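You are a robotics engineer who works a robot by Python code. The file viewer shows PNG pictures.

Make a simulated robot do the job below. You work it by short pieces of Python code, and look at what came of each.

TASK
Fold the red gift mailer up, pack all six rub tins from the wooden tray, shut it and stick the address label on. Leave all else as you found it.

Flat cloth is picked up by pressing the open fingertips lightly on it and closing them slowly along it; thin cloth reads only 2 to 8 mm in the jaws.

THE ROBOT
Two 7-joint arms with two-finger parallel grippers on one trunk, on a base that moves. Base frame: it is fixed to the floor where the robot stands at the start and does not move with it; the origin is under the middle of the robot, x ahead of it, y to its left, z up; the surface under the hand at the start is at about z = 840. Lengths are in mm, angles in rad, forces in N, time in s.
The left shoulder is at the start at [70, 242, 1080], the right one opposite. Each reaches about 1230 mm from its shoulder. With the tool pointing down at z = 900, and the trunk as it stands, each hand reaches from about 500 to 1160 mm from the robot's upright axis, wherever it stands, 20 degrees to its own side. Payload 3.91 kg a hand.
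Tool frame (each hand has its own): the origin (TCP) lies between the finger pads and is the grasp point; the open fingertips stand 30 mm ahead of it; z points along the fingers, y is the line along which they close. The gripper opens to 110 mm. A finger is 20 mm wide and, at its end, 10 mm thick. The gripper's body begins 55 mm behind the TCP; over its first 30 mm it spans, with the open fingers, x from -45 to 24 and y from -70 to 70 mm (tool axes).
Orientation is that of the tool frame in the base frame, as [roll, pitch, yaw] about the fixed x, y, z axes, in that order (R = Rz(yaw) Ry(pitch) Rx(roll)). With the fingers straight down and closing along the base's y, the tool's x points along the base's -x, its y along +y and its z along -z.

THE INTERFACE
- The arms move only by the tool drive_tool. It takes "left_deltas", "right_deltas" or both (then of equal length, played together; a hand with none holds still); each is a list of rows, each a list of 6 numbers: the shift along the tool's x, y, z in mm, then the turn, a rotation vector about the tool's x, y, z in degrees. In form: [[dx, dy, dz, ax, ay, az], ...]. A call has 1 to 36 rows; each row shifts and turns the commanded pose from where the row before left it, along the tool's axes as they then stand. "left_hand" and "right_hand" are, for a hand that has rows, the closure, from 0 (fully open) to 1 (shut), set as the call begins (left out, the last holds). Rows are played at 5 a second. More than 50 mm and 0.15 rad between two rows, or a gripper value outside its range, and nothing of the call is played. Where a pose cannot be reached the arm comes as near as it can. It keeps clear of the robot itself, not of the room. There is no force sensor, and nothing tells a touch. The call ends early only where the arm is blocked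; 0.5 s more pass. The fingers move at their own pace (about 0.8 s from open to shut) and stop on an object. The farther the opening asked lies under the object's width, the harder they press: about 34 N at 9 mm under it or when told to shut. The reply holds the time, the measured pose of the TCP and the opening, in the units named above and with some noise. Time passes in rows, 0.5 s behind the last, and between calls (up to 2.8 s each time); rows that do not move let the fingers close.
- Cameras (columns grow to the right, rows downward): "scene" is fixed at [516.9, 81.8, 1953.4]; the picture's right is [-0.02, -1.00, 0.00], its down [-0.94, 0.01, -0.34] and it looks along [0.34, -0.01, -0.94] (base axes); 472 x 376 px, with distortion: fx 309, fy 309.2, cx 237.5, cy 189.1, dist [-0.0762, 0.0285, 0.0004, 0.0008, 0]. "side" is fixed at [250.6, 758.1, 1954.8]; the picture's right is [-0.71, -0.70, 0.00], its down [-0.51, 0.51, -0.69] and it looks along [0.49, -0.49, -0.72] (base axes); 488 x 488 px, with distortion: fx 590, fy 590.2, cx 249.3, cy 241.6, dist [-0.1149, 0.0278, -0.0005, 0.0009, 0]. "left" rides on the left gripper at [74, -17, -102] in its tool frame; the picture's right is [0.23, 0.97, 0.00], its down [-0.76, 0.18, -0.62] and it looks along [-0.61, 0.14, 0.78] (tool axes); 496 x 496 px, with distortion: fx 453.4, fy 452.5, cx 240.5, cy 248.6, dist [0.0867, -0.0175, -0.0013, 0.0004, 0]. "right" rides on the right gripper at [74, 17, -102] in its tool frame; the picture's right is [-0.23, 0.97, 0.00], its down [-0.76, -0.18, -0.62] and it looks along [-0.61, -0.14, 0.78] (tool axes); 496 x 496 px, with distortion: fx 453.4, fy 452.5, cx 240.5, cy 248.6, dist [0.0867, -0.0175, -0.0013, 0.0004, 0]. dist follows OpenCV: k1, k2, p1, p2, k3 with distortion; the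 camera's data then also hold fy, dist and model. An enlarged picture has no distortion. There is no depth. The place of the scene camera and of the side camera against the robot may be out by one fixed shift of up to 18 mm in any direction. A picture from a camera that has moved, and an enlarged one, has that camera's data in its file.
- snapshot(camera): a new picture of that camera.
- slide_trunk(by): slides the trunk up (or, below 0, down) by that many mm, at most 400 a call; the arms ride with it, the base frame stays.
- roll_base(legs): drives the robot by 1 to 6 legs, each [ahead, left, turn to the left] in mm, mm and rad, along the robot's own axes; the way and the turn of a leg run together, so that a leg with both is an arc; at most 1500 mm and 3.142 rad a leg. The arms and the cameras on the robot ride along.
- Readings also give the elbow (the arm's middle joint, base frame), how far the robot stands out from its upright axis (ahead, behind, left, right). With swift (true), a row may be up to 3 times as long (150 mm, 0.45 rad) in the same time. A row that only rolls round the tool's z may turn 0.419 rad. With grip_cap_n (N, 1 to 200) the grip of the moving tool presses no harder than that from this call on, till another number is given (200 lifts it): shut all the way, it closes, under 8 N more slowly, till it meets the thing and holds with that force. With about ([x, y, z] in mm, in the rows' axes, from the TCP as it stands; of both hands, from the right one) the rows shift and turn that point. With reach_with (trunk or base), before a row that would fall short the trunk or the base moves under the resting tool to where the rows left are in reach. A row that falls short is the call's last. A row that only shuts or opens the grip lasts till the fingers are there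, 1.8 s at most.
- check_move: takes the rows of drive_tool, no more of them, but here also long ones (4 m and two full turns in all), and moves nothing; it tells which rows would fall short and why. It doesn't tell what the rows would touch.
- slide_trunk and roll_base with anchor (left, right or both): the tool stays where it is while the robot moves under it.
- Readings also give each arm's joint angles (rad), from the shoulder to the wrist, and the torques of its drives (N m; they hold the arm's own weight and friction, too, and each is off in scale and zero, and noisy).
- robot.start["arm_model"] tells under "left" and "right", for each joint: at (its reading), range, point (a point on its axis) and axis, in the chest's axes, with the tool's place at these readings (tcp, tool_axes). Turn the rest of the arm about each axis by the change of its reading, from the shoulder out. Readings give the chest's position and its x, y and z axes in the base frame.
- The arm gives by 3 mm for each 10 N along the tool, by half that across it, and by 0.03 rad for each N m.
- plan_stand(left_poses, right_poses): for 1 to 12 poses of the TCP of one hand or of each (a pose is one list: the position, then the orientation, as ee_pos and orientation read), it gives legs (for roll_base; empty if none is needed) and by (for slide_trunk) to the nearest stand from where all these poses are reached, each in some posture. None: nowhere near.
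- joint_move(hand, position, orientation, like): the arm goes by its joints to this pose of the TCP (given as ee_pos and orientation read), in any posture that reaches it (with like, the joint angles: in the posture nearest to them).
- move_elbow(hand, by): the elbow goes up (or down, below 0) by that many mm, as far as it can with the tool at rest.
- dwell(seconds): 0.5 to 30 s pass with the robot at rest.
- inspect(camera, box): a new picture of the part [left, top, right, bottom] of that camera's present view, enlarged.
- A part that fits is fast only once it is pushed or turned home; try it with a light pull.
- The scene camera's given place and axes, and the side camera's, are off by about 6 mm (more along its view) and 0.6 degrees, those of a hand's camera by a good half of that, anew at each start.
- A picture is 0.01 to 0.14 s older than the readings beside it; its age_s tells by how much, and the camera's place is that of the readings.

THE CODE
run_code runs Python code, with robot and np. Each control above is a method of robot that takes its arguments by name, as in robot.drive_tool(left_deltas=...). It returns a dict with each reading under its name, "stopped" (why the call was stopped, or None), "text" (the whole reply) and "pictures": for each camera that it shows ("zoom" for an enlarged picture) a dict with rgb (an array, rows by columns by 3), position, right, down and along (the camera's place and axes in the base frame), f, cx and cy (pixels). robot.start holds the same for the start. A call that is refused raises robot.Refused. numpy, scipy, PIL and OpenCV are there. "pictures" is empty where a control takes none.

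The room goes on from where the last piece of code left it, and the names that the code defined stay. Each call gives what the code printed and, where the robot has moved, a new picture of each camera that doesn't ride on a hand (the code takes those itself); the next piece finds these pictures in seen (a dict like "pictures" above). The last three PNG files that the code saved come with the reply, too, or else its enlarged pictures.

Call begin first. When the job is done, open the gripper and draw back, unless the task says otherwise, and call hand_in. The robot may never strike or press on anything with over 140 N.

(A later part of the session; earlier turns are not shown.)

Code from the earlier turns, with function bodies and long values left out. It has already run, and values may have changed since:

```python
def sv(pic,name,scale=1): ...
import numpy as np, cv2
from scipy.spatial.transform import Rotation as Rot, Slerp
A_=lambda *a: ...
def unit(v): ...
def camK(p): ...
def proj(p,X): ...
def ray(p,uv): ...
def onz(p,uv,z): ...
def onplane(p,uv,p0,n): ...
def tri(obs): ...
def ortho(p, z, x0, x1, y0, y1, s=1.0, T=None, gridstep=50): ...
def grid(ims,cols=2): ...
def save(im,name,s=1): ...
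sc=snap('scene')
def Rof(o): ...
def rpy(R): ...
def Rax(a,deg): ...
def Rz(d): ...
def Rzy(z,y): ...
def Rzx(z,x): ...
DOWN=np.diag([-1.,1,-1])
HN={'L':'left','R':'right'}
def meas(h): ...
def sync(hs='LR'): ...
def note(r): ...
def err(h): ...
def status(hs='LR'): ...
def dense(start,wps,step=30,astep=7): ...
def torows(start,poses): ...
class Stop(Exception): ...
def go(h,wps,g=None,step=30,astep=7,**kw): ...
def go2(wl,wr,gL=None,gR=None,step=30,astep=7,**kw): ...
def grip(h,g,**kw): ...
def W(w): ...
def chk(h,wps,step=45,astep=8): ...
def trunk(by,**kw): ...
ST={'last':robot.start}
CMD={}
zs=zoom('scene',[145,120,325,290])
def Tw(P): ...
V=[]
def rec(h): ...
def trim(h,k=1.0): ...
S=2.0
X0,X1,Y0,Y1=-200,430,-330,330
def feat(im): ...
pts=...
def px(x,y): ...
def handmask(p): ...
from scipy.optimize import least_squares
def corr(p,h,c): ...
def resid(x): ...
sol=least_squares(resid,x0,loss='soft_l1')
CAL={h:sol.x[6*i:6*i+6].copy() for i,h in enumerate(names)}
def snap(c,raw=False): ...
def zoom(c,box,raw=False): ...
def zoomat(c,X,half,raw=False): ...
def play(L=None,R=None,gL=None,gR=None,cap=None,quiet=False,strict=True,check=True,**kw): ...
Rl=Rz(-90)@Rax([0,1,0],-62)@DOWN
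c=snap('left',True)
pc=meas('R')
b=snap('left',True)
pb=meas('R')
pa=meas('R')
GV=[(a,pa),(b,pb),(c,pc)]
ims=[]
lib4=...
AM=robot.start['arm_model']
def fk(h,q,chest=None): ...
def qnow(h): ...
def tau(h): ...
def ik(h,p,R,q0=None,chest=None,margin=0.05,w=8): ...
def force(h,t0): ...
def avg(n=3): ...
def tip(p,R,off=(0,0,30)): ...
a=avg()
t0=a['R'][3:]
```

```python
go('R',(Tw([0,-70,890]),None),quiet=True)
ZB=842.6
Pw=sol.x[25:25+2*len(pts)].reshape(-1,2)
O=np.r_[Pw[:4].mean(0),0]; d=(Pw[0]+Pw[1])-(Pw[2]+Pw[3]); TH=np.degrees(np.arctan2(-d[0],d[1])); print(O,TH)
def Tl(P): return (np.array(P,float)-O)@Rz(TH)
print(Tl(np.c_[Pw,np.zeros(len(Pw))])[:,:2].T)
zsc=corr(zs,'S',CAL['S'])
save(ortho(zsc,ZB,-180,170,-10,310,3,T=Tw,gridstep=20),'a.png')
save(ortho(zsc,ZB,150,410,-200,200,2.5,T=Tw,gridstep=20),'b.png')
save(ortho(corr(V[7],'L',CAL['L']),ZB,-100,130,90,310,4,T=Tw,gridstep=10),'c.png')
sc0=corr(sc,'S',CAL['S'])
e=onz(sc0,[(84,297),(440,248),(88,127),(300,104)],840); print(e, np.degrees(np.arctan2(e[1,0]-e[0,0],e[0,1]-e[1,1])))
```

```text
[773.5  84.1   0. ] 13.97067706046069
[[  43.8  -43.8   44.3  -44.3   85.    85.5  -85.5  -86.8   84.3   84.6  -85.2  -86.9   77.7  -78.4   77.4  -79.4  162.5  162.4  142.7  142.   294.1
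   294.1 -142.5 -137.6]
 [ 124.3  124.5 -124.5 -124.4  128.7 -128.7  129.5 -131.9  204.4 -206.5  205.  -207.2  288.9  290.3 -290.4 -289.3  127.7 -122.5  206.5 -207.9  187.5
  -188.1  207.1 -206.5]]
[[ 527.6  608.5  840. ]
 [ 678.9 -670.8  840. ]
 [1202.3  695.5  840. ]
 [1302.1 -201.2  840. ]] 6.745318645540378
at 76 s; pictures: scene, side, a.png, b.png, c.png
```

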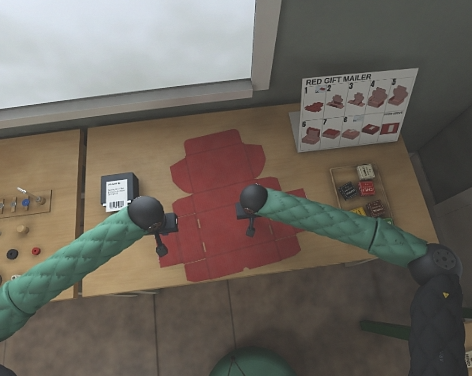

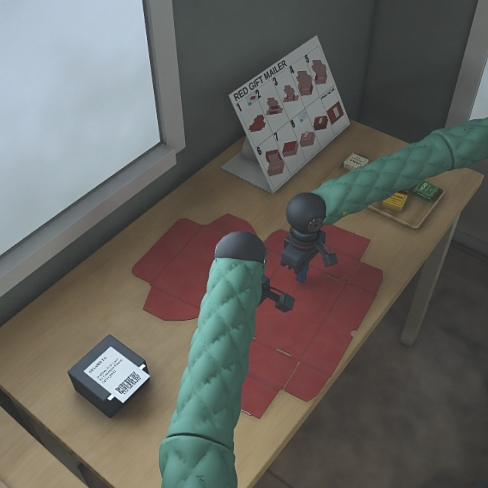

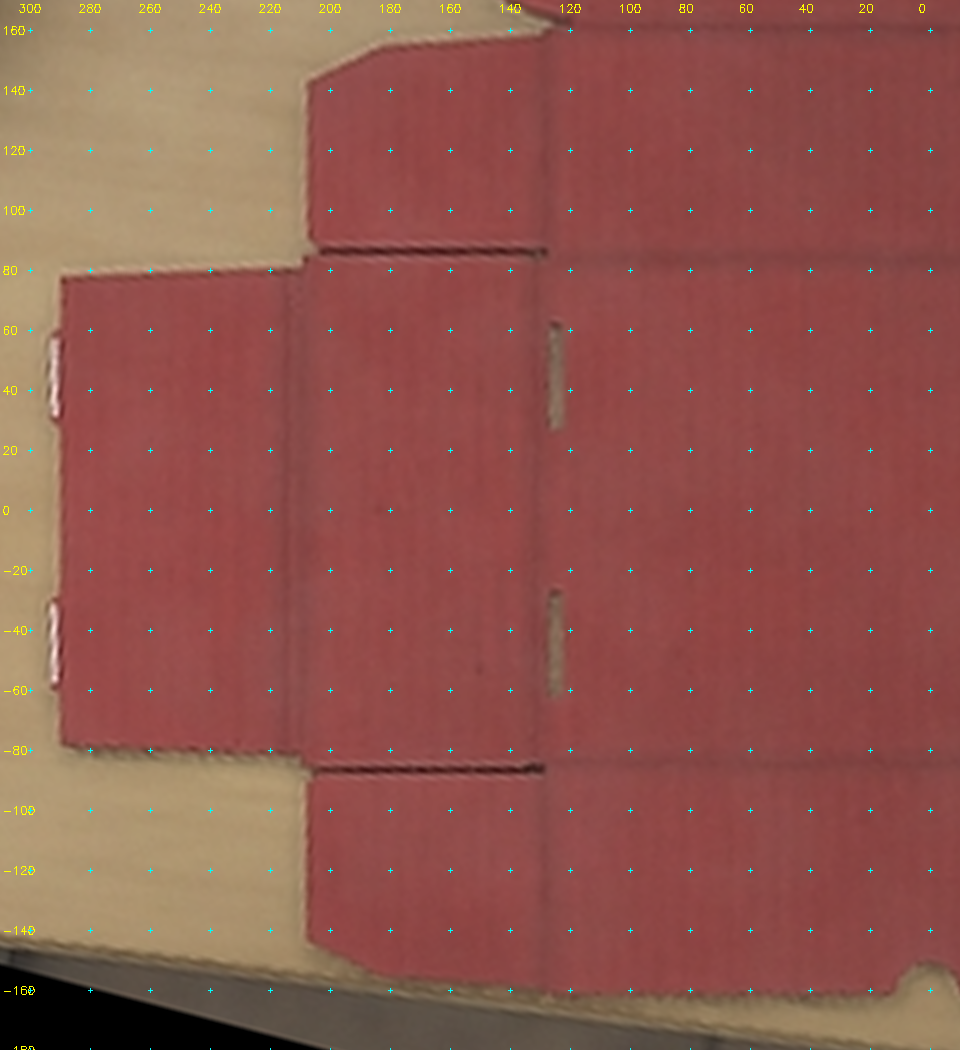

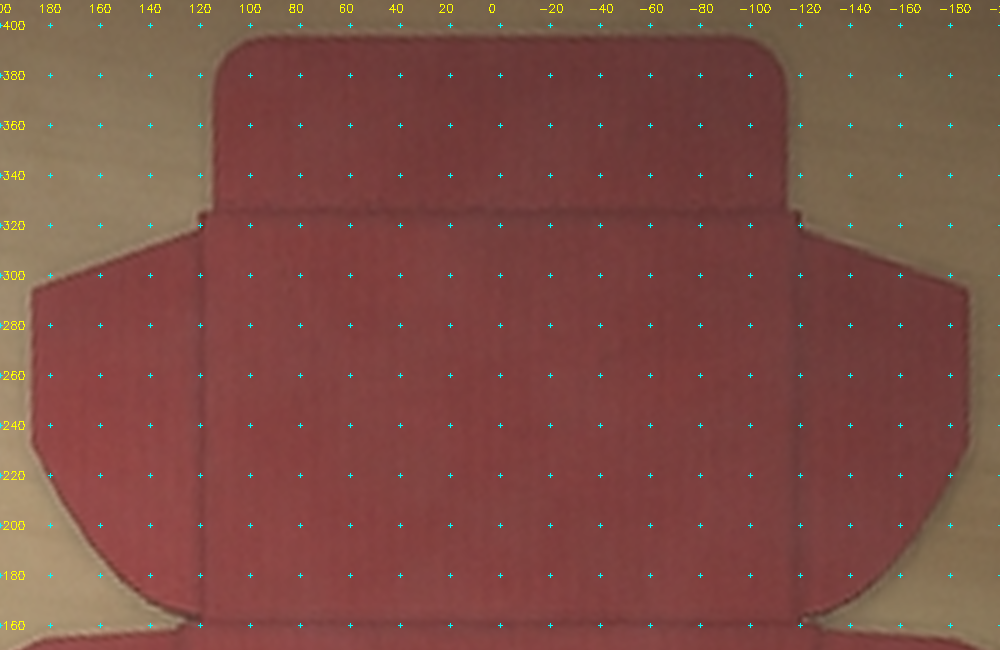

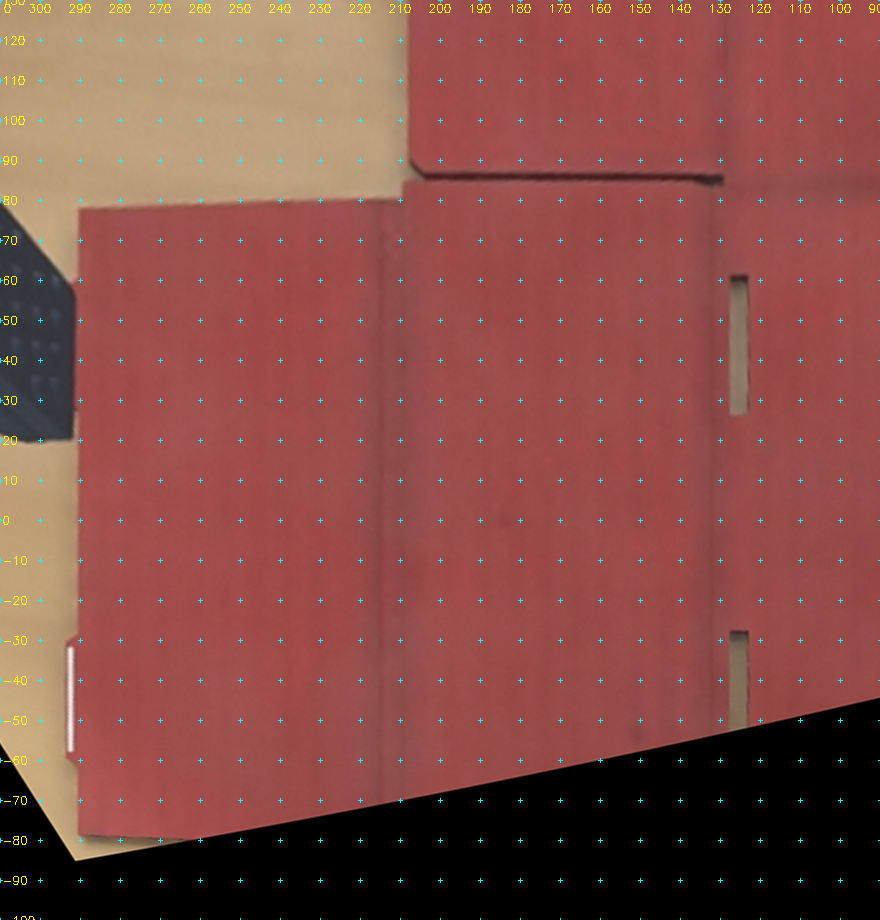

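```python
lib5=r'''
def P_(u,v,h): return Tw([u,v,ZB+h])
def RB(yaw=0,tu=0,tv=0):
    # tool down, yawed in the box frame; then fingers tipped toward +u by tu and toward +v by tv (deg)
    return Rz(TH)@Rax([1,0,0],tv)@Rax([0,1,0],-tu)@Rz(yaw)@DOWN
def loc(h,off=(0,0,30),cmd=False):
    p,R=CMD[h] if cmd else meas(h); q=Tl(p+R@np.array(off,float)); q[2]-=ZB; return q
def lerr(h): return err(h)[0]@Rz(TH)
def retrim(hs='LR',n=3):
    a=avg(n)
    for h in hs: CMD[h]=(CMD[h][0]+a[h][:3],CMD[h][1])
    print('trim',{h:a[h][:3] for h in hs}); return a
'''
open('lib5.py','w').write(lib5); exec(lib5)
Rr=RB(0,0,10); Rl=RB(0,0,-4); OF=(0,55,30)
go2([tip(P_(-115,213,40),Rl,OF)],[tip(P_(-20,-20,20),Rr)],gL=0)
go('R',tip(P_(-20,-20,-4),Rr),step=6)
go('L',tip(P_(-115,213,5),Rl,OF),step=10)
a=retrim('L'); t0=a['L'][3:]
for hh in [0,-1,-2,-3]:
    go('L',tip(P_(-115,213,hh),Rl,OF),quiet=True); print(hh,loc('L',OF),force('L',t0))
save(zoomat('left',P_(-115,207,0),40)['rgb'][::-1,::-1],'a.png'); save(snap('left')['rgb'][::-1,::-1],'b.png')
```

```text
L t=78 p [624.  210.9 914.3] err [ 0.8 -0.9 -2.1] [-0.1  0.   0.3] w 110.1 q [1.23, 0.97, -1.52, 2.14, 1.28, -1.41, 1.43] elb [ 385.  667. 1170.]
R t=78 p [759.9  52.3 890.5] err [-0.2 -2.5 -1.6] [-0.2  0.  -0.1] w 0.1 q [1.33, 0.43, -1.62, 1.65, -1.72, 1.3, -2.16] elb [ 562. -433. 1160.]
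R t=79 p [760.8  55.2 873.2] err [0.7 0.4 5.1] [-0.2 -0.3 -0.1] w 0.1 q [1.31, 0.42, -1.63, 1.63, -1.73, 1.28, -2.17] elb [ 558. -430. 1149.]
L t=80 p [624.4 211.7 880.1] err [ 1.2 -0.1 -1.3] [-0.2 -0.   0.4] w 110.1 q [1.19, 0.96, -1.55, 2.11, 1.24, -1.36, 1.42] elb [ 386.  663. 1154.]
trim {'L': array([ 1.2, -0.3, -0.8])}
0 [-116.2  213.5    0.1] [-1.1  1.2 -0. ]
-1 [-116.4  213.5   -0.2] [-0.4  1.3  0.9]
-2 [-117.   213.8   -2.3] [0.9 0.5 0.6]
-3 [-116.3  213.1   -2. ] [1.3 1.2 3.4]
at 84 s; pictures: scene, side, a.png, b.png
```

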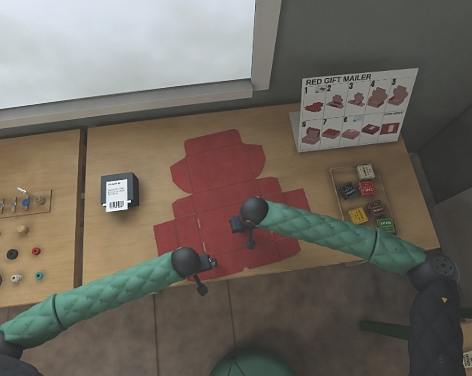

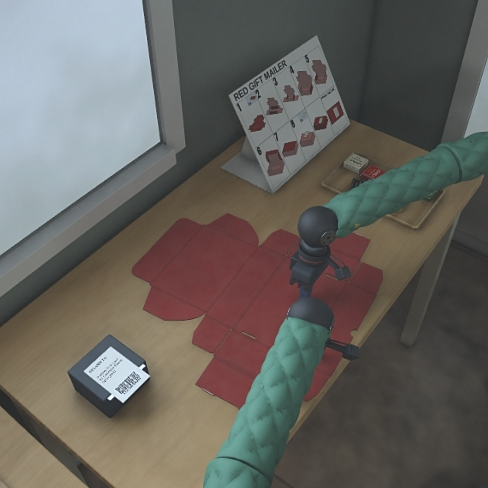

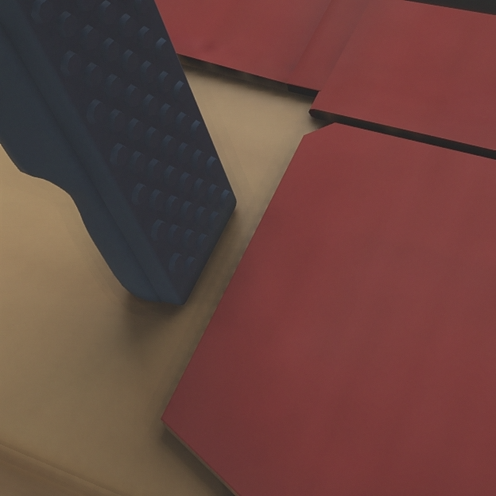

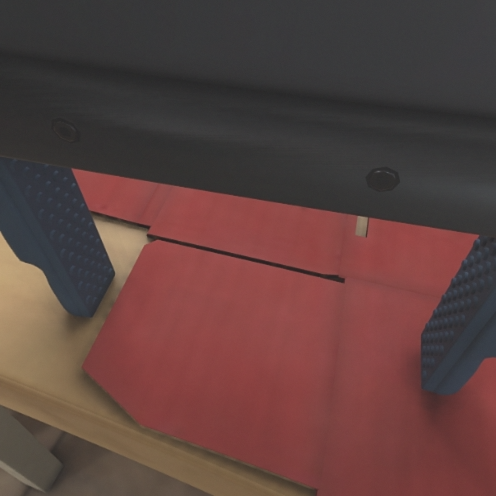

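```python
for v in [209,207.5,206,205]:
    go('L',tip(P_(-115,v,-2),Rl,OF),quiet=True); print(v,loc('L',OF),force('L',t0))
ims=[snap('left')['rgb'][::-1,::-1]]
for th in [3,8,15]:
    t=np.radians(th); go('L',tip(P_(-115,128+77*np.cos(t),-2+77*np.sin(t)),Rl,OF),quiet=True,step=3); print(th,loc('L',OF),loc('L',OF,True),force('L',t0))
    ims.append(snap('left')['rgb'][::-1,::-1])
save(grid(ims),'a.png')
```

```text
209 [-116.9  210.4   -2.8] [-0.9  3.   1.7]
207.5 [-116.5  209.1   -2.4] [1.  1.5 0.7]
206 [-116.4  208.9   -2. ] [-3.3  8.4  1.3]
205 [-116.9  207.6   -1.2] [-2.9  8.4  0.4]
3 [-117.2  207.3    2.8] [-115.   204.9    2. ] [-4.9  8.6  0.1]
8 [-117.1  206.5    9.4] [-115.   204.3    8.7] [-4.3  8.4 -0.1]
15 [-116.7  203.9   19. ] [-115.   202.4   17.9] [-4.7  7.3  1.8]
at 89 s; pictures: scene, side, a.png
```

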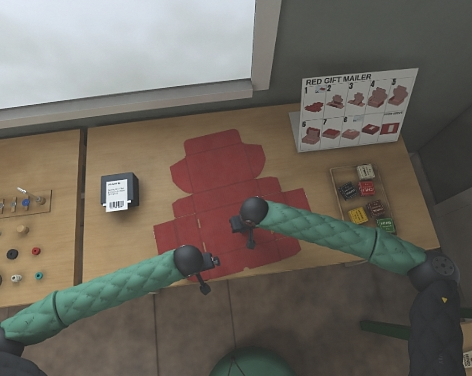

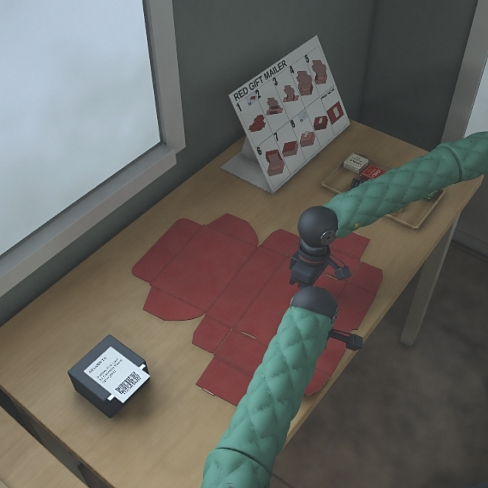

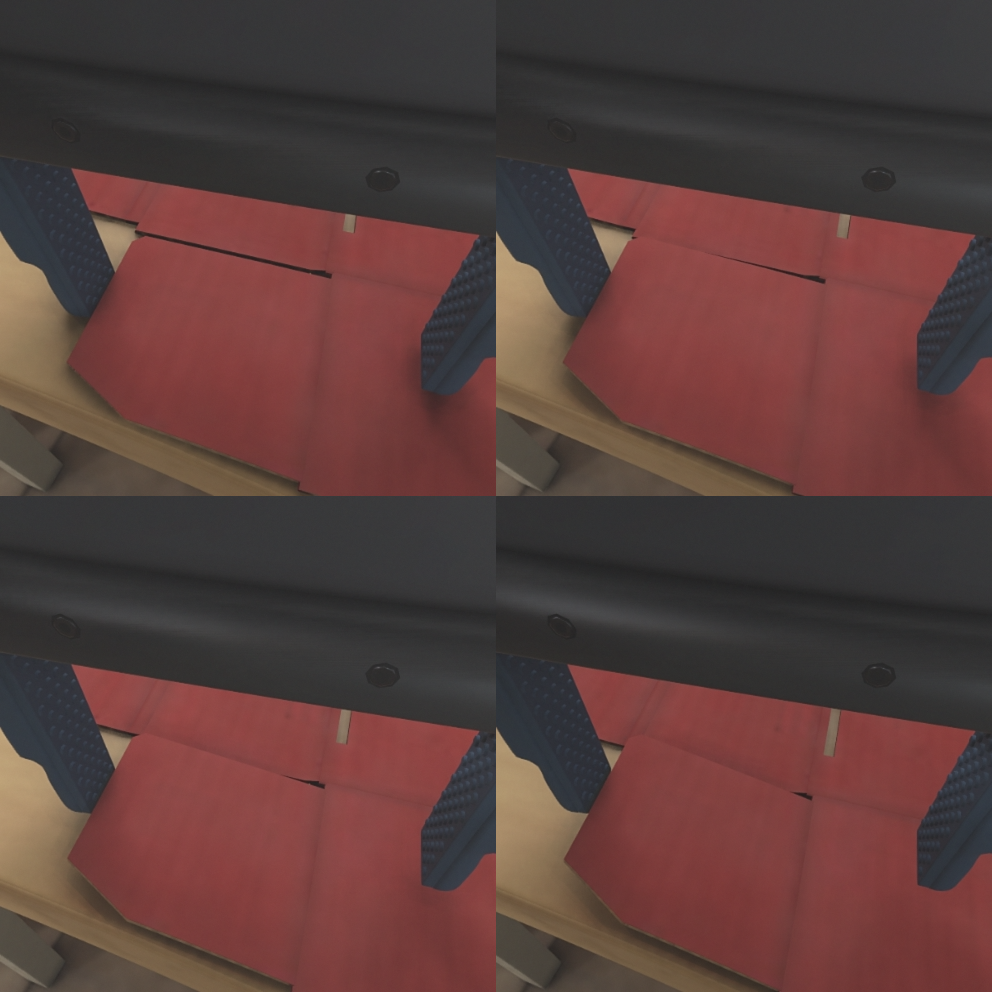

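```python
lib6=r'''
def model(a):
    # crease angles in degrees; returns dict of panel polygons in the box frame (h above board top)
    g=lambda k:a.get(k,0.)
    def H(p,ax,deg):
        M=np.eye(4); R=Rax(ax,deg); p=np.array(p,float); M[:3,:3]=R; M[:3,3]=p-R@p; return M
    out={}; hz=-1.1
    def add(n,M,poly): out[n]=(np.c_[np.array(poly,float),np.full(len(poly),hz),np.ones(len(poly))]@M.T)[:,:3]
    I=np.eye(4)
    add('floor',I,[(-84.5,-131.5),(-84.5,131.5),(84.5,131.5),(84.5,-131.5)])
    F=H((-84.5,0,hz),(0,1,0),g('F')); B=H((84.5,0,hz),(0,-1,0),g('B'))
    add('F',F,[(-84.5,-128),(-161.5,-128),(-161.5,128),(-84.5,128)]); add('B',B,[(84.5,-128),(162,-128),(162,128),(84.5,128)])
    Ld=B@H((162,0,hz),(0,-1,0),g('lid')); add('lid',Ld,[(162,-119),(326,-119),(326,119),(162,119)])
    T=Ld@H((326,0,hz),(0,-1,0),g('T')); add('T',T,[(326,-114.5),(378,-114.5),(391,-109),(396,-96),(396,96),(391,109),(378,114.5),(326,114.5)])
    for s,n in ((1,'L'),(-1,'R')):
        ear=[(86.5,128),(86.5,204),(90,207.5),(142.5,207.5),(154.5,183),(157.5,128)]
        add('F'+n,F@H((0,s*128,hz),(s,0,0),g('F'+n)),[(-u,s*v) for u,v in ear])
        add('B'+n,B@H((0,s*128,hz),(s,0,0),g('B'+n)),[(u,s*v) for u,v in ear])
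        S=H((0,s*131.5,hz),(s,0,0),g('S'+n)); add('S'+n,S,[(-85,s*131.5),(-85,s*208.5),(85,s*208.5),(85,s*131.5)])
        r1=a.get('r'+n,g('I'+n)/2)
        I2=S@H((0,s*208.5,hz),(s,0,0),r1)@H((0,s*215,hz),(s,0,0),g('I'+n)-r1)
        add('I'+n,I2,[(-81,s*215),(-78,s*290.3),(78,s*290.3),(81,s*215)])
        add('D'+n,Ld@H((0,s*119,hz),(s,0,0),g('D'+n)),[(u,s*v) for u,v in [(164,119),(169,137),(181,153),(204,171),(233,187),(294,187),(318,119)]])
        for k in (1,-1): add('slot%s%d'%(n,k),I,[(k*27,s*122.5),(k*62,s*122.5),(k*62,s*127.5),(k*27,s*127.5)])
    return out
def over(p,a,keys=None,s=2,col=(0,255,255),flip=None):
    im=cv2.resize(np.ascontiguousarray(p['rgb']).astype(np.uint8),None,fx=s,fy=s,interpolation=cv2.INTER_CUBIC)
    for n,poly in model(a).items():
        if keys is not None and n not in keys and not n.startswith('slot'): continue
        Q=np.vstack([np.linspace(poly[i],poly[(i+1)%len(poly)],max(2,int(np.linalg.norm(poly[i]-poly[(i+1)%len(poly)])/5))) for i in range(len(poly))])
        uv=(proj(p,Tw(Q+[0,0,ZB]))+0.5)*s-0.5
        for x,y in uv:
            if 0<=x<im.shape[1] and 0<=y<im.shape[0]: cv2.circle(im,(int(round(x)),int(round(y))),1,col,-1)
    if flip: im=im[::-1,::-1]
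    return im
def fitang(p,uv,name,idx,key,a,rng=(-20,200)):
    best=[]
    for t in np.arange(rng[0],rng[1],0.5):
        b=dict(a); b[key]=t; X=model(b)[name][idx]; best.append((np.linalg.norm(proj(p,Tw(X+[0,0,ZB]))[0]-uv),t))
    return min(best)
'''
open('lib6.py','w').write(lib6); exec(lib6)
wp=[]
for th in [22,30,38,45]:
    t=np.radians(th); wp.append(tip(P_(-115,128+77.5*np.cos(t),-2+77*np.sin(t)),Rl,OF))
for th in [52,60,70]:
    t=np.radians(th); wp.append(tip(P_(-115,128+78*np.cos(t),53),Rl,OF))
go('L',wp,step=6); print(force('L',t0))
a=snap('left')
go('L',tip(P_(-115,215,30),Rl,OF),step=10)
b=snap('left'); robot.dwell(seconds=5); c=snap('left')
save(grid([over(a,{'FL':70},['FL','F','SL'],1),over(b,{'FL':45},['FL','F','SL'],1),c['rgb']],3),'a.png')
```

```text
L t=92 p [635.6 155.2 929.2] err [-1.7 -0.  -0.2] [-0.1  0.1  0.2] w 110.1 q [1.25, 0.86, -1.51, 2.11, 1.29, -1.45, 1.5] elb [ 434.  632. 1162.]
[-2.7  2.3 -0.4]
L t=94 p [620.5 214.  907.6] err [-2.2  0.3  1.2] [-0.2 -0.   0.4] w 110.1 q [1.22, 0.97, -1.53, 2.14, 1.27, -1.39, 1.42] elb [ 386.  670. 1167.]
at 99 s; pictures: scene, side, a.png
```

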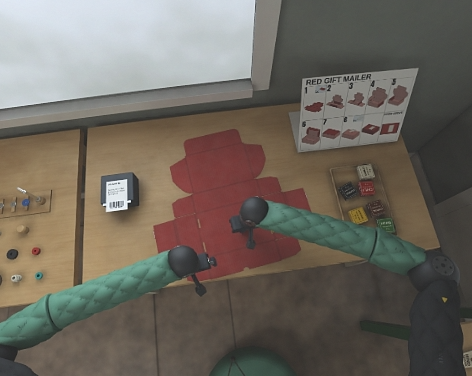

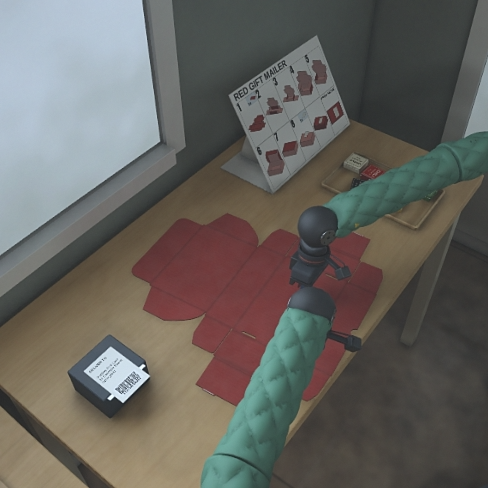

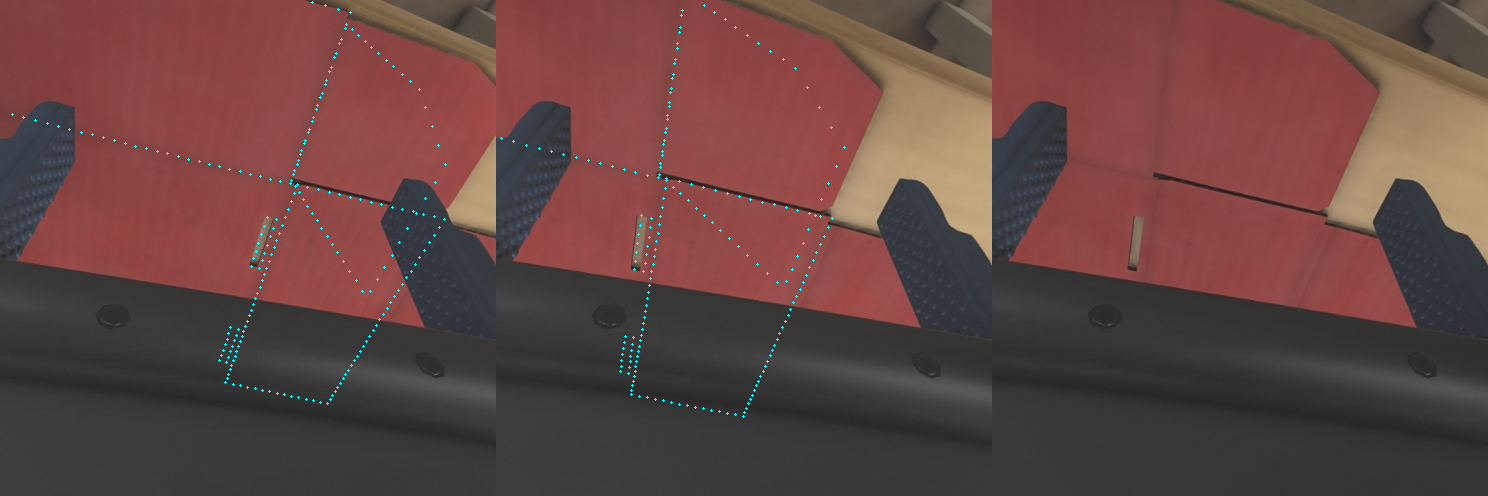

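```python
REF=feat(ortho(zsc,ZB,X0,X1,Y0,Y1,S,T=Tw,gridstep=0))
lib7=r'''
FP=[(44,124.5),(-44,124.5),(44,-124.5),(-44,-124.5),(85,129),(85,-129),(-85,129),(-85,-129),(85,207),(85,-207),(-85,207),(-85,-207),(78,290),(-78,290),(78,-290),(-78,-290),(162,125),(162,-125),(294,187),(294,-187),(-155,0)]
def locate(pics,use=None,sr=40,apply=True,thr=0.75):
    global O,TH
    A=[];B=[]
    for p in pics:
        im=feat(ortho(p,ZB,X0,X1,Y0,Y1,S,T=Tw,gridstep=0))
        for i,(x,y) in enumerate(FP):
            if use is not None and i not in use: continue
            c,r=[int(round(a)) for a in px(x,y)]; hw=42 if i<4 else 26
            s_=min(sr,min(c,r,REF.shape[1]-c,REF.shape[0]-r)-hw-1)
            res=cv2.matchTemplate(im[r-hw-s_:r+hw+s_,c-hw-s_:c+hw+s_],REF[r-hw:r+hw,c-hw:c+hw],cv2.TM_CCOEFF_NORMED)
            _,mx,_,(dc,dr)=cv2.minMaxLoc(res)
            if mx<thr or dc in(0,2*s_) or dr in (0,2*s_): continue
            f=lambda a,b,c_:0.5*(a-c_)/(a-2*b+c_)
            cc=c+dc-s_+f(*res[dr,dc-1:dc+2]); rr=r+dr-s_+f(*res[dr-1:dr+2,dc])
            A.append((X1-r/S,Y1-c/S)); B.append((X1-rr/S,Y1-cc/S))
    A=np.array(A);B=np.array(B)
    if len(A)<2: print('too few',len(A)); return None
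    fun=lambda x:(A@Rz(x[2])[:2,:2].T+x[:2]-B).ravel()
    s=least_squares(fun,np.zeros(3),loss='cauchy',f_scale=0.7); e=np.linalg.norm(fun(s.x).reshape(-1,2),axis=1)
    print('locate n=%d in=%d shift (%.1f, %.1f) rot %.2f med %.2f'%(len(A),(e<1.5).sum(),*s.x,np.median(e)))
    if apply: O=Tw([s.x[0],s.x[1],0]); TH=TH+s.x[2]; print('O',O,'TH %.2f'%TH)
    return s.x
'''
open('lib7.py','w').write(lib7); exec(lib7)
go2([tip(P_(-115,230,100),Rl,OF),tip(P_(-115,380,150),Rl,OF)],[tip(P_(-20,-20,20),Rr),tip(P_(-100,-250,150),Rr)],gR=0)
p1=zoom('scene',[145,120,325,290]); p2=zoom('side',[120,190,400,420])
locate([p2],apply=False); locate([p1])
save(over(p1,{}),'a.png')
```

```text
L t=102 p [ 581.9  373.1 1026.5] err [-1.  -0.8  0.1] [-0.1  0.   0.3] w 110.1 q [1.36, 1.32, -1.45, 2.24, 1.49, -1.46, 1.16] elb [ 238.  761. 1246.]
R t=102 p [ 737.5 -187.5 1023.3] err [-0.5  0.2  1.2] [ 0.  -0.1 -0.1] w 109.9 q [1.46, 0.86, -1.54, 1.9, -1.54, 1.41, -2.36] elb [ 447. -628. 1234.]
locate n=15 in=13 shift (0.2, -0.8) rot 0.22 med 0.63
locate n=19 in=19 shift (0.1, -1.1) rot 0.23 med 0.25
O [773.9  83.    0. ] TH 14.20
at 102 s; pictures: scene, side, a.png
```

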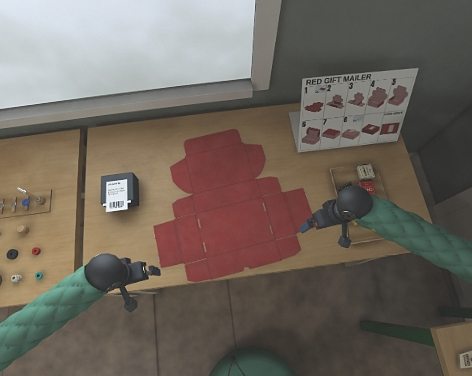

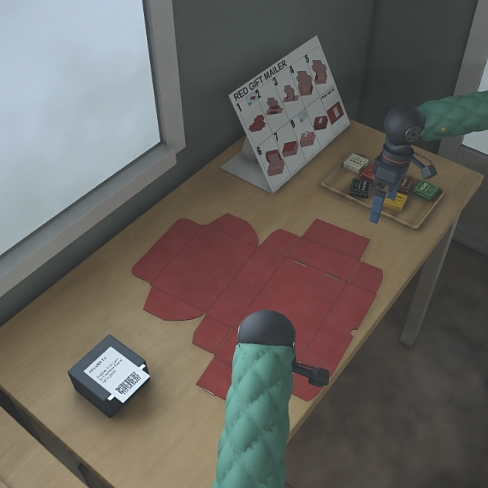

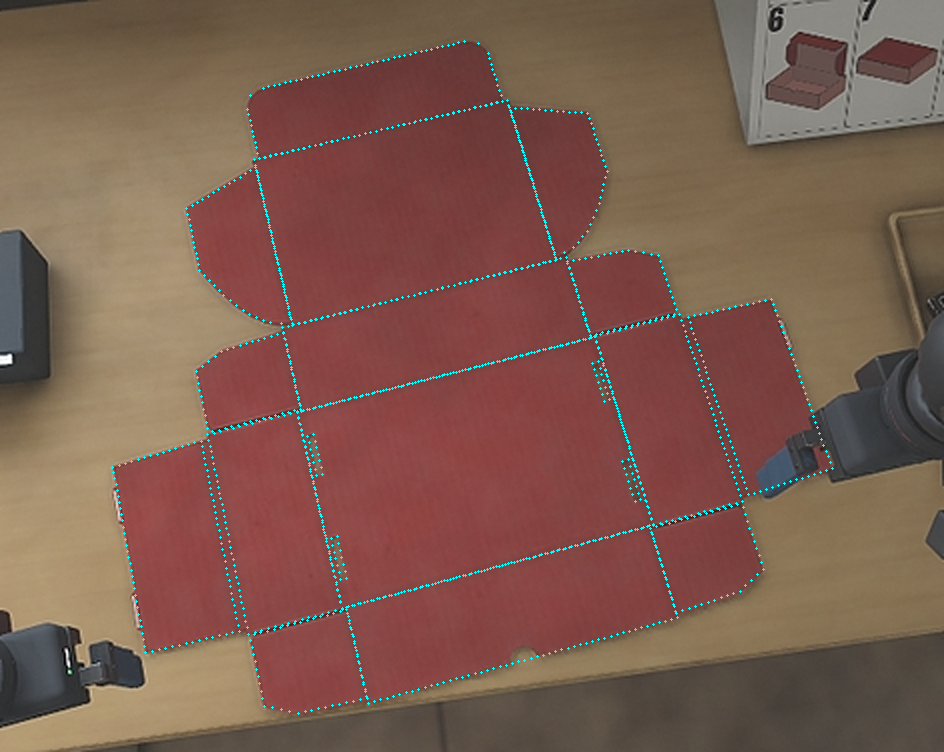

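```python
lib8=r'''
def hold(h,u,v,yaw=0,w=70,press=6.5,via=40,tu=0):
    R=RB(yaw,tu,0); d=10*abs(np.sin(np.radians(tu)))
    go(h,[tip(P_(u,v,via),R),tip(P_(u,v,8+d),R)+(15,),tip(P_(u,v,d-press),R)+(5,)],g=W(w),quiet=True); print('hold',h,loc(h),lerr(h))
def unhold(h,up=30):
    go(h,(CMD[h][0]+A_(0,0,up),None,10),quiet=True)
class Flap:
    # c: hinge point (u,v) in line with the contact, e: outward direction, L: length, yaw: tool yaw in the box frame, lean: +1 dips the tool's +x corner
    def __init__(s,h,c,e,L,yaw,w=60,lean=1,tw=25):
        s.h=h; s.c=A_(c[0],c[1],0); s.e=A_(e[0],e[1],0); s.L=L; s.w=w; s.lean=lean; s.tw=tw
        s.R0=Rz(yaw)@DOWN; s.sy=np.sign(s.R0[:,1]@s.e); s.x=s.R0[:,0]
        s.A=A_(-10*lean,s.sy*w/2,30); s.B=A_(10*lean,s.sy*w/2,30); s.ax=np.cross([0,0,1.],s.e)
    def R(s,tilt,tw): return Rz(TH)@Rax(s.ax,tilt)@Rax(np.cross([0,0,1.],s.x*s.lean),tw)@s.R0
    def pA(s,r,th,tilt,tw,h0=-2):
        t=np.radians(th); q=s.c+s.e*r*np.cos(t)-s.x*10*s.lean
        return tip(P_(q[0],q[1],h0+r*np.sin(t)),s.R(tilt,tw),s.A)
    def pB(s,r,th,tilt,tw=None,h0=-2,dx=8):
        t=np.radians(th); q=s.c+s.e*r*np.cos(t)+s.x*dx*s.lean
        return tip(P_(q[0],q[1],h0+r*np.sin(t)),s.R(tilt,s.tw if tw is None else tw),s.B)
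    def r(s,cmd=False): return (loc(s.h,(0,s.sy*s.w/2,30),cmd)-s.c)@s.e
    def approach(s,via=40):
        h=s.h
        go(h,[s.pA(s.L+6,0,3,0,via),s.pA(s.L+6,0,3,0,3)+(12,)],g=W(s.w),quiet=True)
        a=retrim(h,2); s.t0=a[h][3:]
        go(h,s.pA(s.L+5,0,3,0,-2.3),quiet=True); print('down',loc(h,s.A),force(h,s.t0))
    def touch(s,fmin=5.5):
        h=s.h
        for r in np.arange(s.L+1,s.L-5.1,-1.0):
            go(h,s.pA(r,0,3,0,-2.3),quiet=True); f=(force(h,s.t0)@Rz(TH))@s.e; print(' r %.1f meas %.1f f %.1f'%(r,s.r(),f),end=';')
            s.rc=r
            if f>fmin and s.r()-r>1.0: break
        print()
    def lift(s,to=35,tilt=30):
        k=79./s.L; P=[]
        for a in [1.5,3,5,7,9,11,13]:
            P.append(s.pA(s.rc,a*k,3,s.tw*np.clip((a-3)/10,0,1),-2.3))
        n=6
        for i in range(1,n+1): P.append(s.pA(s.rc,13*k+(to-13*k)*i/n,3+(tilt-3)*i/n,s.tw,-2.3))
        play(**{s.h:P},quiet=True); print('lifted',loc(s.h,s.A),force(s.h,s.t0)@Rz(TH))
    def arc(s,pts,step=10):
        # pts: (r, theta, tilt) for the leading corner
        P=[]
        for a,b in zip(pts[:-1],pts[1:]):
            n=max(1,int(abs(b[1]-a[1])/6))
            P+=[s.pB(*(np.array(a)+(np.array(b)-np.array(a))*i/n)) for i in range(0,n+1)]
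        if len(pts)==1: P=[s.pB(*pts[0])]
        go(s.h,P,step=step,quiet=True); print('arc',loc(s.h,s.B),lerr(s.h),force(s.h,s.t0)@Rz(TH))
    def polarB(s):
        q=loc(s.h,s.B,True); a=(q-s.c)@s.e; return np.hypot(a,q[2]+2),np.degrees(np.arctan2(q[2]+2,a))
def fl(c): return np.ascontiguousarray(snap(c)['rgb'][::-1,::-1])
'''
open('lib8.py','w').write(lib8); exec(lib8)
hold('R',-118,-78)
f=Flap('L',(-115,128),(0,1),79.5,0)
f.approach(); f.touch(); f.lift()
print(f.polarB())
save(grid([fl('left'),fl('right'),zoomat('side',P_(-115,170,20),120)['rgb']],3),'a.png')
```

```text
hold R [-119.   -77.9    0.7] [-1.   0.1  7.2]
trim {'L': array([-2. , -0.5,  0.6])}
down [-104.6  213.1   -2.2] [-0.9  1.   0.6]
 r 80.5 meas 80.1 f 1.2; r 79.5 meas 80.0 f 2.5; r 78.5 meas 79.6 f 5.1; r 77.5 meas 79.7 f 8.2;
lifted [-105.2  191.4   42.6] [ 6.7 -6.9  3. ]
(np.float64(69.7720163442852), np.float64(31.863253622507223))
at 113 s; pictures: scene, side, a.png
```

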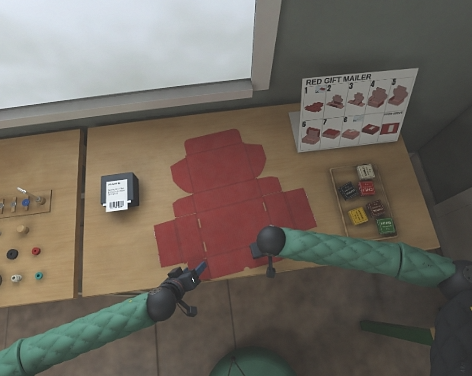

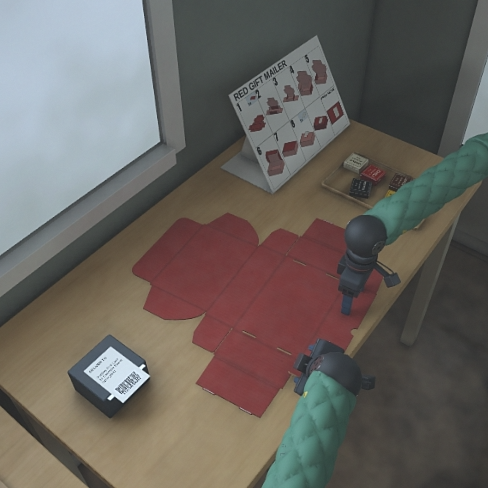

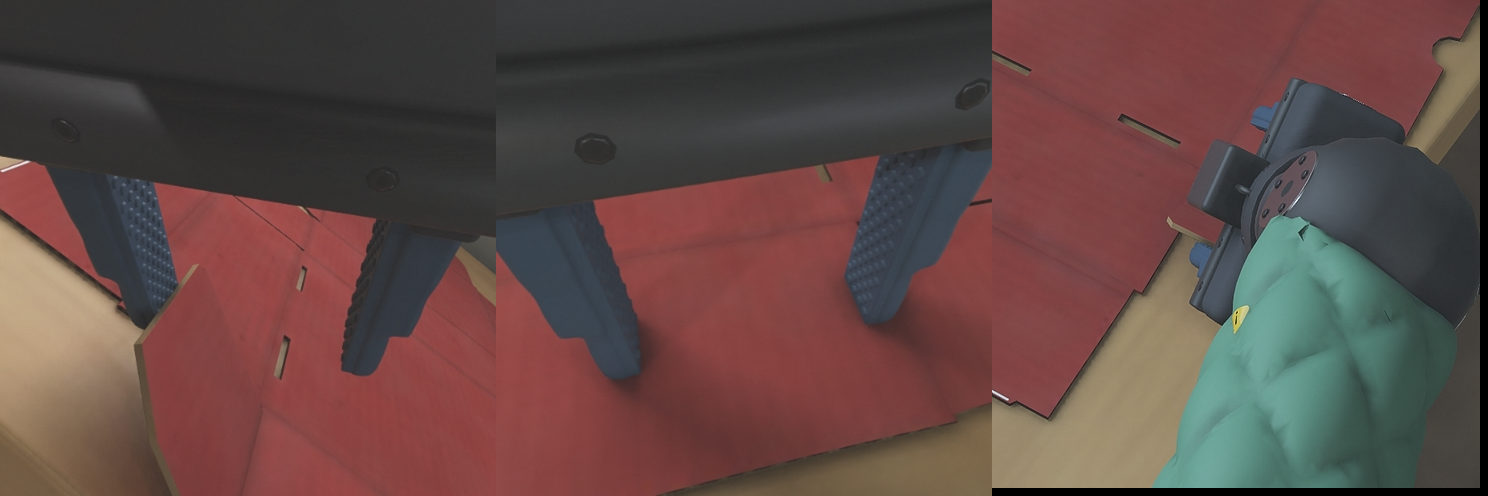

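```python
f.arc([(69,33,30),(65,60,25),(62,90,15)])
a=snap('left')
f.arc([(62,90,15),(64,25,15)])
b=snap('left'); z=zoomat('side',P_(-115,170,20),120)
save(grid([over(a,{'FL':90},['FL'],1,flip=1),over(b,{'FL':45},['FL'],1,flip=1),over(z,{'FL':45},['FL'],1)],3),'a.png')
```

```text
arc [-122.3  129.5   59.2] [ 0.5  1.5 -0.8] [ 0.   1.8 -0.2]
arc [-121.6  186.1   24.1] [ 1.4  0.1 -1. ] [ 4.2 -1.9  2. ]
at 119 s; pictures: scene, side, a.png
```

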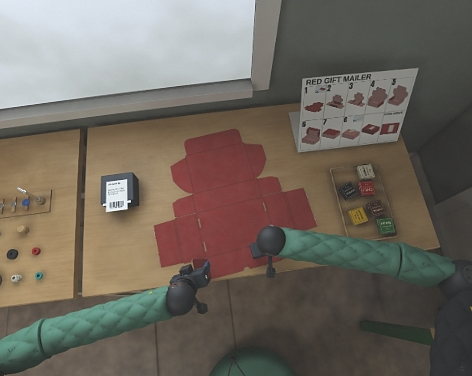

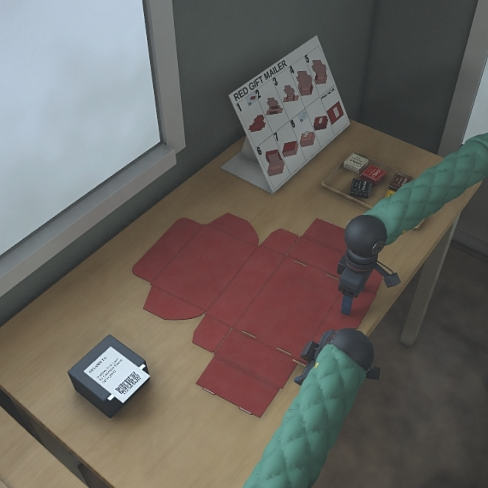

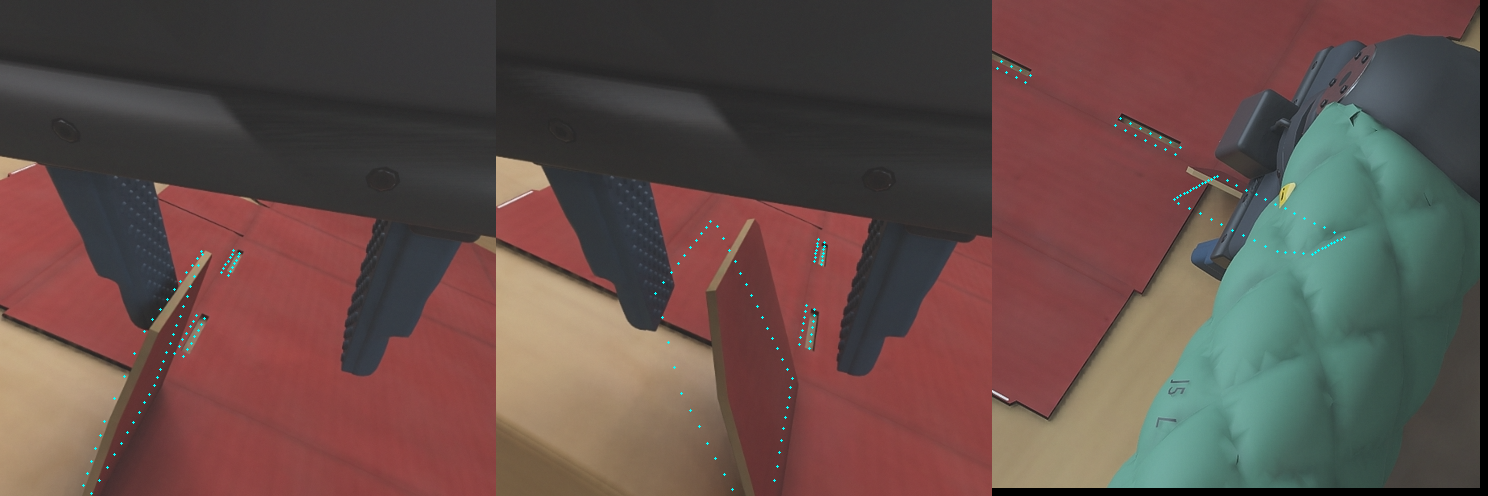

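```python
def unfl(u,v): return A_(495-u,495-v)
print(fitang(a,unfl(154,332),'FL',3,'FL',{}), fitang(b,unfl(712-496,291),'FL',3,'FL',{}))
note(robot.dwell(seconds=10)); b2=snap('left')
f.arc([(64,25,15),(62,90,15),(62,125,10)])
a=snap('left')
f.arc([(62,125,10),(62,90,15),(62,70,15)])
b=snap('left')
save(grid([over(b2,{'FL':55},['FL'],1,flip=1),over(a,{'FL':127},['FL'],1,flip=1),over(b,{'FL':90},['FL'],1,flip=1)],3),'a.png')
```

```text
(np.float64(3.4255347941000327), np.float64(92.0)) (np.float64(9.527393582515218), np.float64(57.0))
arc [-122.2   93.    48.8] [0.6 0.8 0.2] [-0.   4.6  1. ]
arc [-121.9  149.    55. ] [ 1.1 -0.3 -1.3] [0.3 2.7 3.3]
at 135 s; pictures: scene, side, a.png
```

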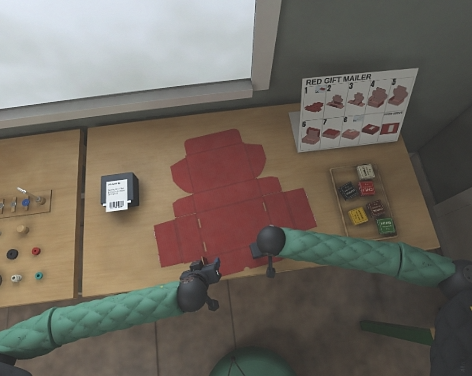

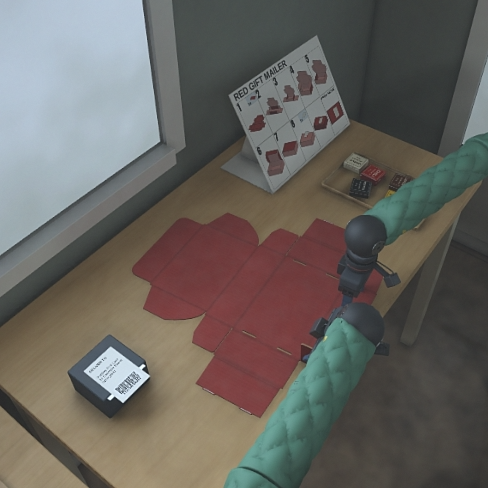

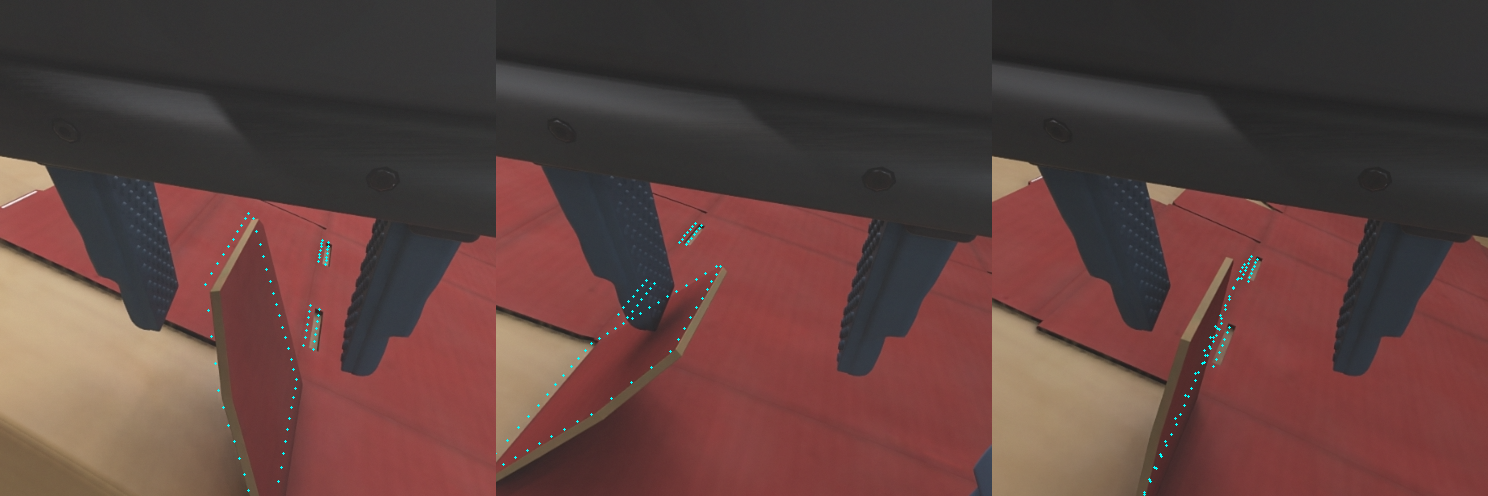

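```python
Bi=A_(10,-30,30)
def pin(r,th,tilt): 
    t=np.radians(th); return tip(P_(-123,128+r*np.cos(t),0.5+r*np.sin(t)),f.R(tilt,25),Bi)
go('L',[pin(62,110,0)],quiet=True,step=10)
go('L',[pin(62,th,0) for th in range(100,49,-10)],quiet=True,step=10)
go('L',[pin(62,80,0)],quiet=True,step=10); a=snap('left')
go('L',[pin(62,th,-3) for th in list(range(70,9,-10))+[4,0]],quiet=True,step=10); print(lerr('L'),force('L',f.t0))
go('L',[pin(62,th,-3) for th in [20,40,60]],quiet=True,step=10); b=snap('left')
save(grid([over(a,{'FL':60},['FL'],1,flip=1),over(b,{'FL':20},['FL'],1,flip=1),over(zoomat('side',P_(-115,170,20),120),{'FL':20},['FL'],1)],3),'a.png')
```

```text
[ 0.4  0.4 -0.8] [4.1 0.2 3.5]
at 145 s; pictures: scene, side, a.png
```

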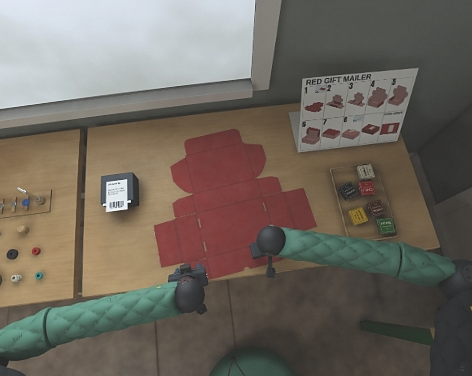

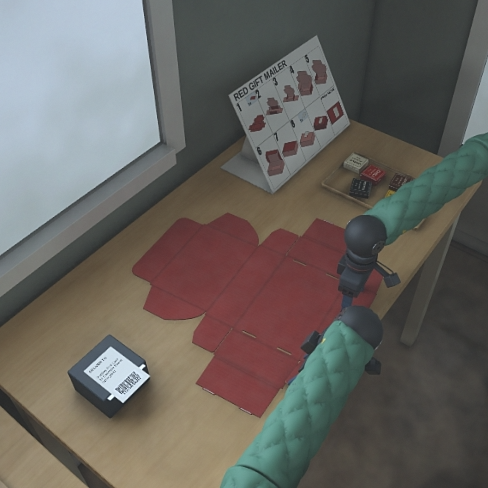

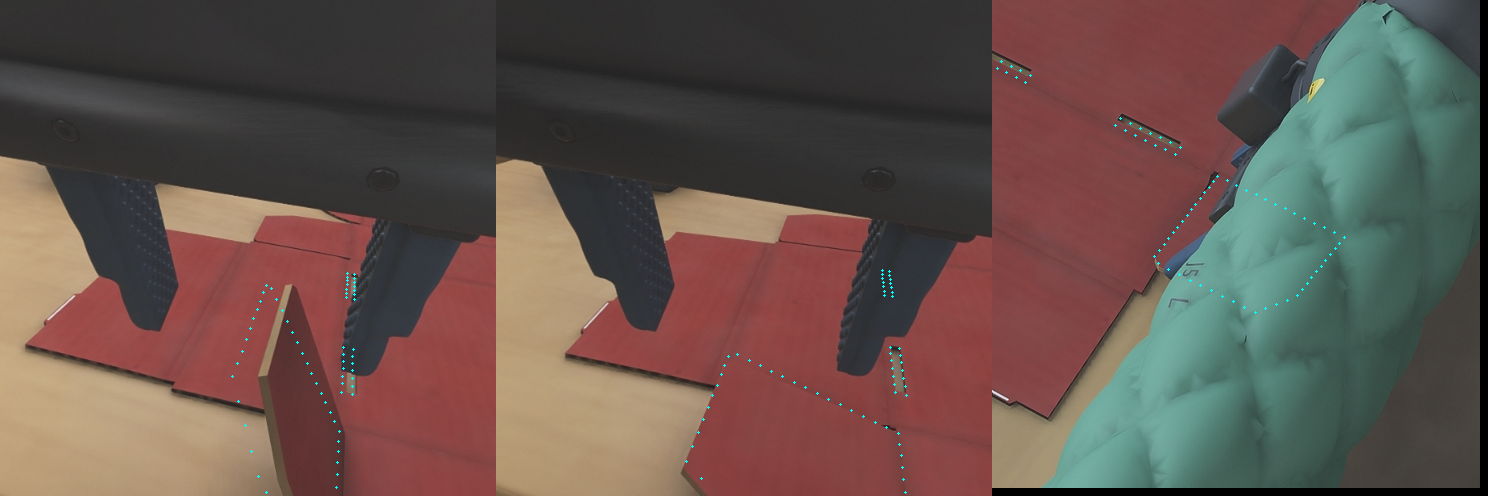

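```python
go('L',[(CMD['L'][0]+A_(0,0,60),None),tip(P_(-115,380,150),RB())],quiet=True)
unhold('R',60)
hold('R',20,0,w=110,press=3.5,via=60)
p0,R0=CMD['R']; On=A_(668,75,0); THn=6.75
c0=Tw([20,0,0]); O_old,TH_old=O.copy(),TH
O,TH=On,THn; c1=Tw([20,0,0])
go('R',(p0+(c1-c0),Rz(THn-TH_old)@R0),step=6,astep=1)
unhold('R',30); go('R',tip(P_(0,-330,150),RB()),quiet=True)
p1=zoom('scene',[145,140,330,320]); locate([p1],sr=70); locate([p1])
save(over(p1,{'FL':21}),'a.png')
sdn=snap('side'); scn=snap('scene')
```

```text
hold R [19.8  1.   0.8] [-0.1  1.   4.3]
R t=156 p [688.4  77.5 873.7] err [0.5 0.1 4.6] [ 0.1 -0.4  0.1] w 109.9 q [1.33, 0.38, -1.68, 1.77, -1.84, 1.42, -1.84] elb [ 573. -404. 1149.]
locate n=15 in=11 shift (20.7, -4.1) rot 5.56 med 1.04
O [689.1  73.4   0. ] TH 12.31
locate n=19 in=17 shift (-0.2, 0.3) rot -0.05 med 0.20
O [688.8  73.6   0. ] TH 12.27
at 160 s; pictures: scene, side, a.png
```

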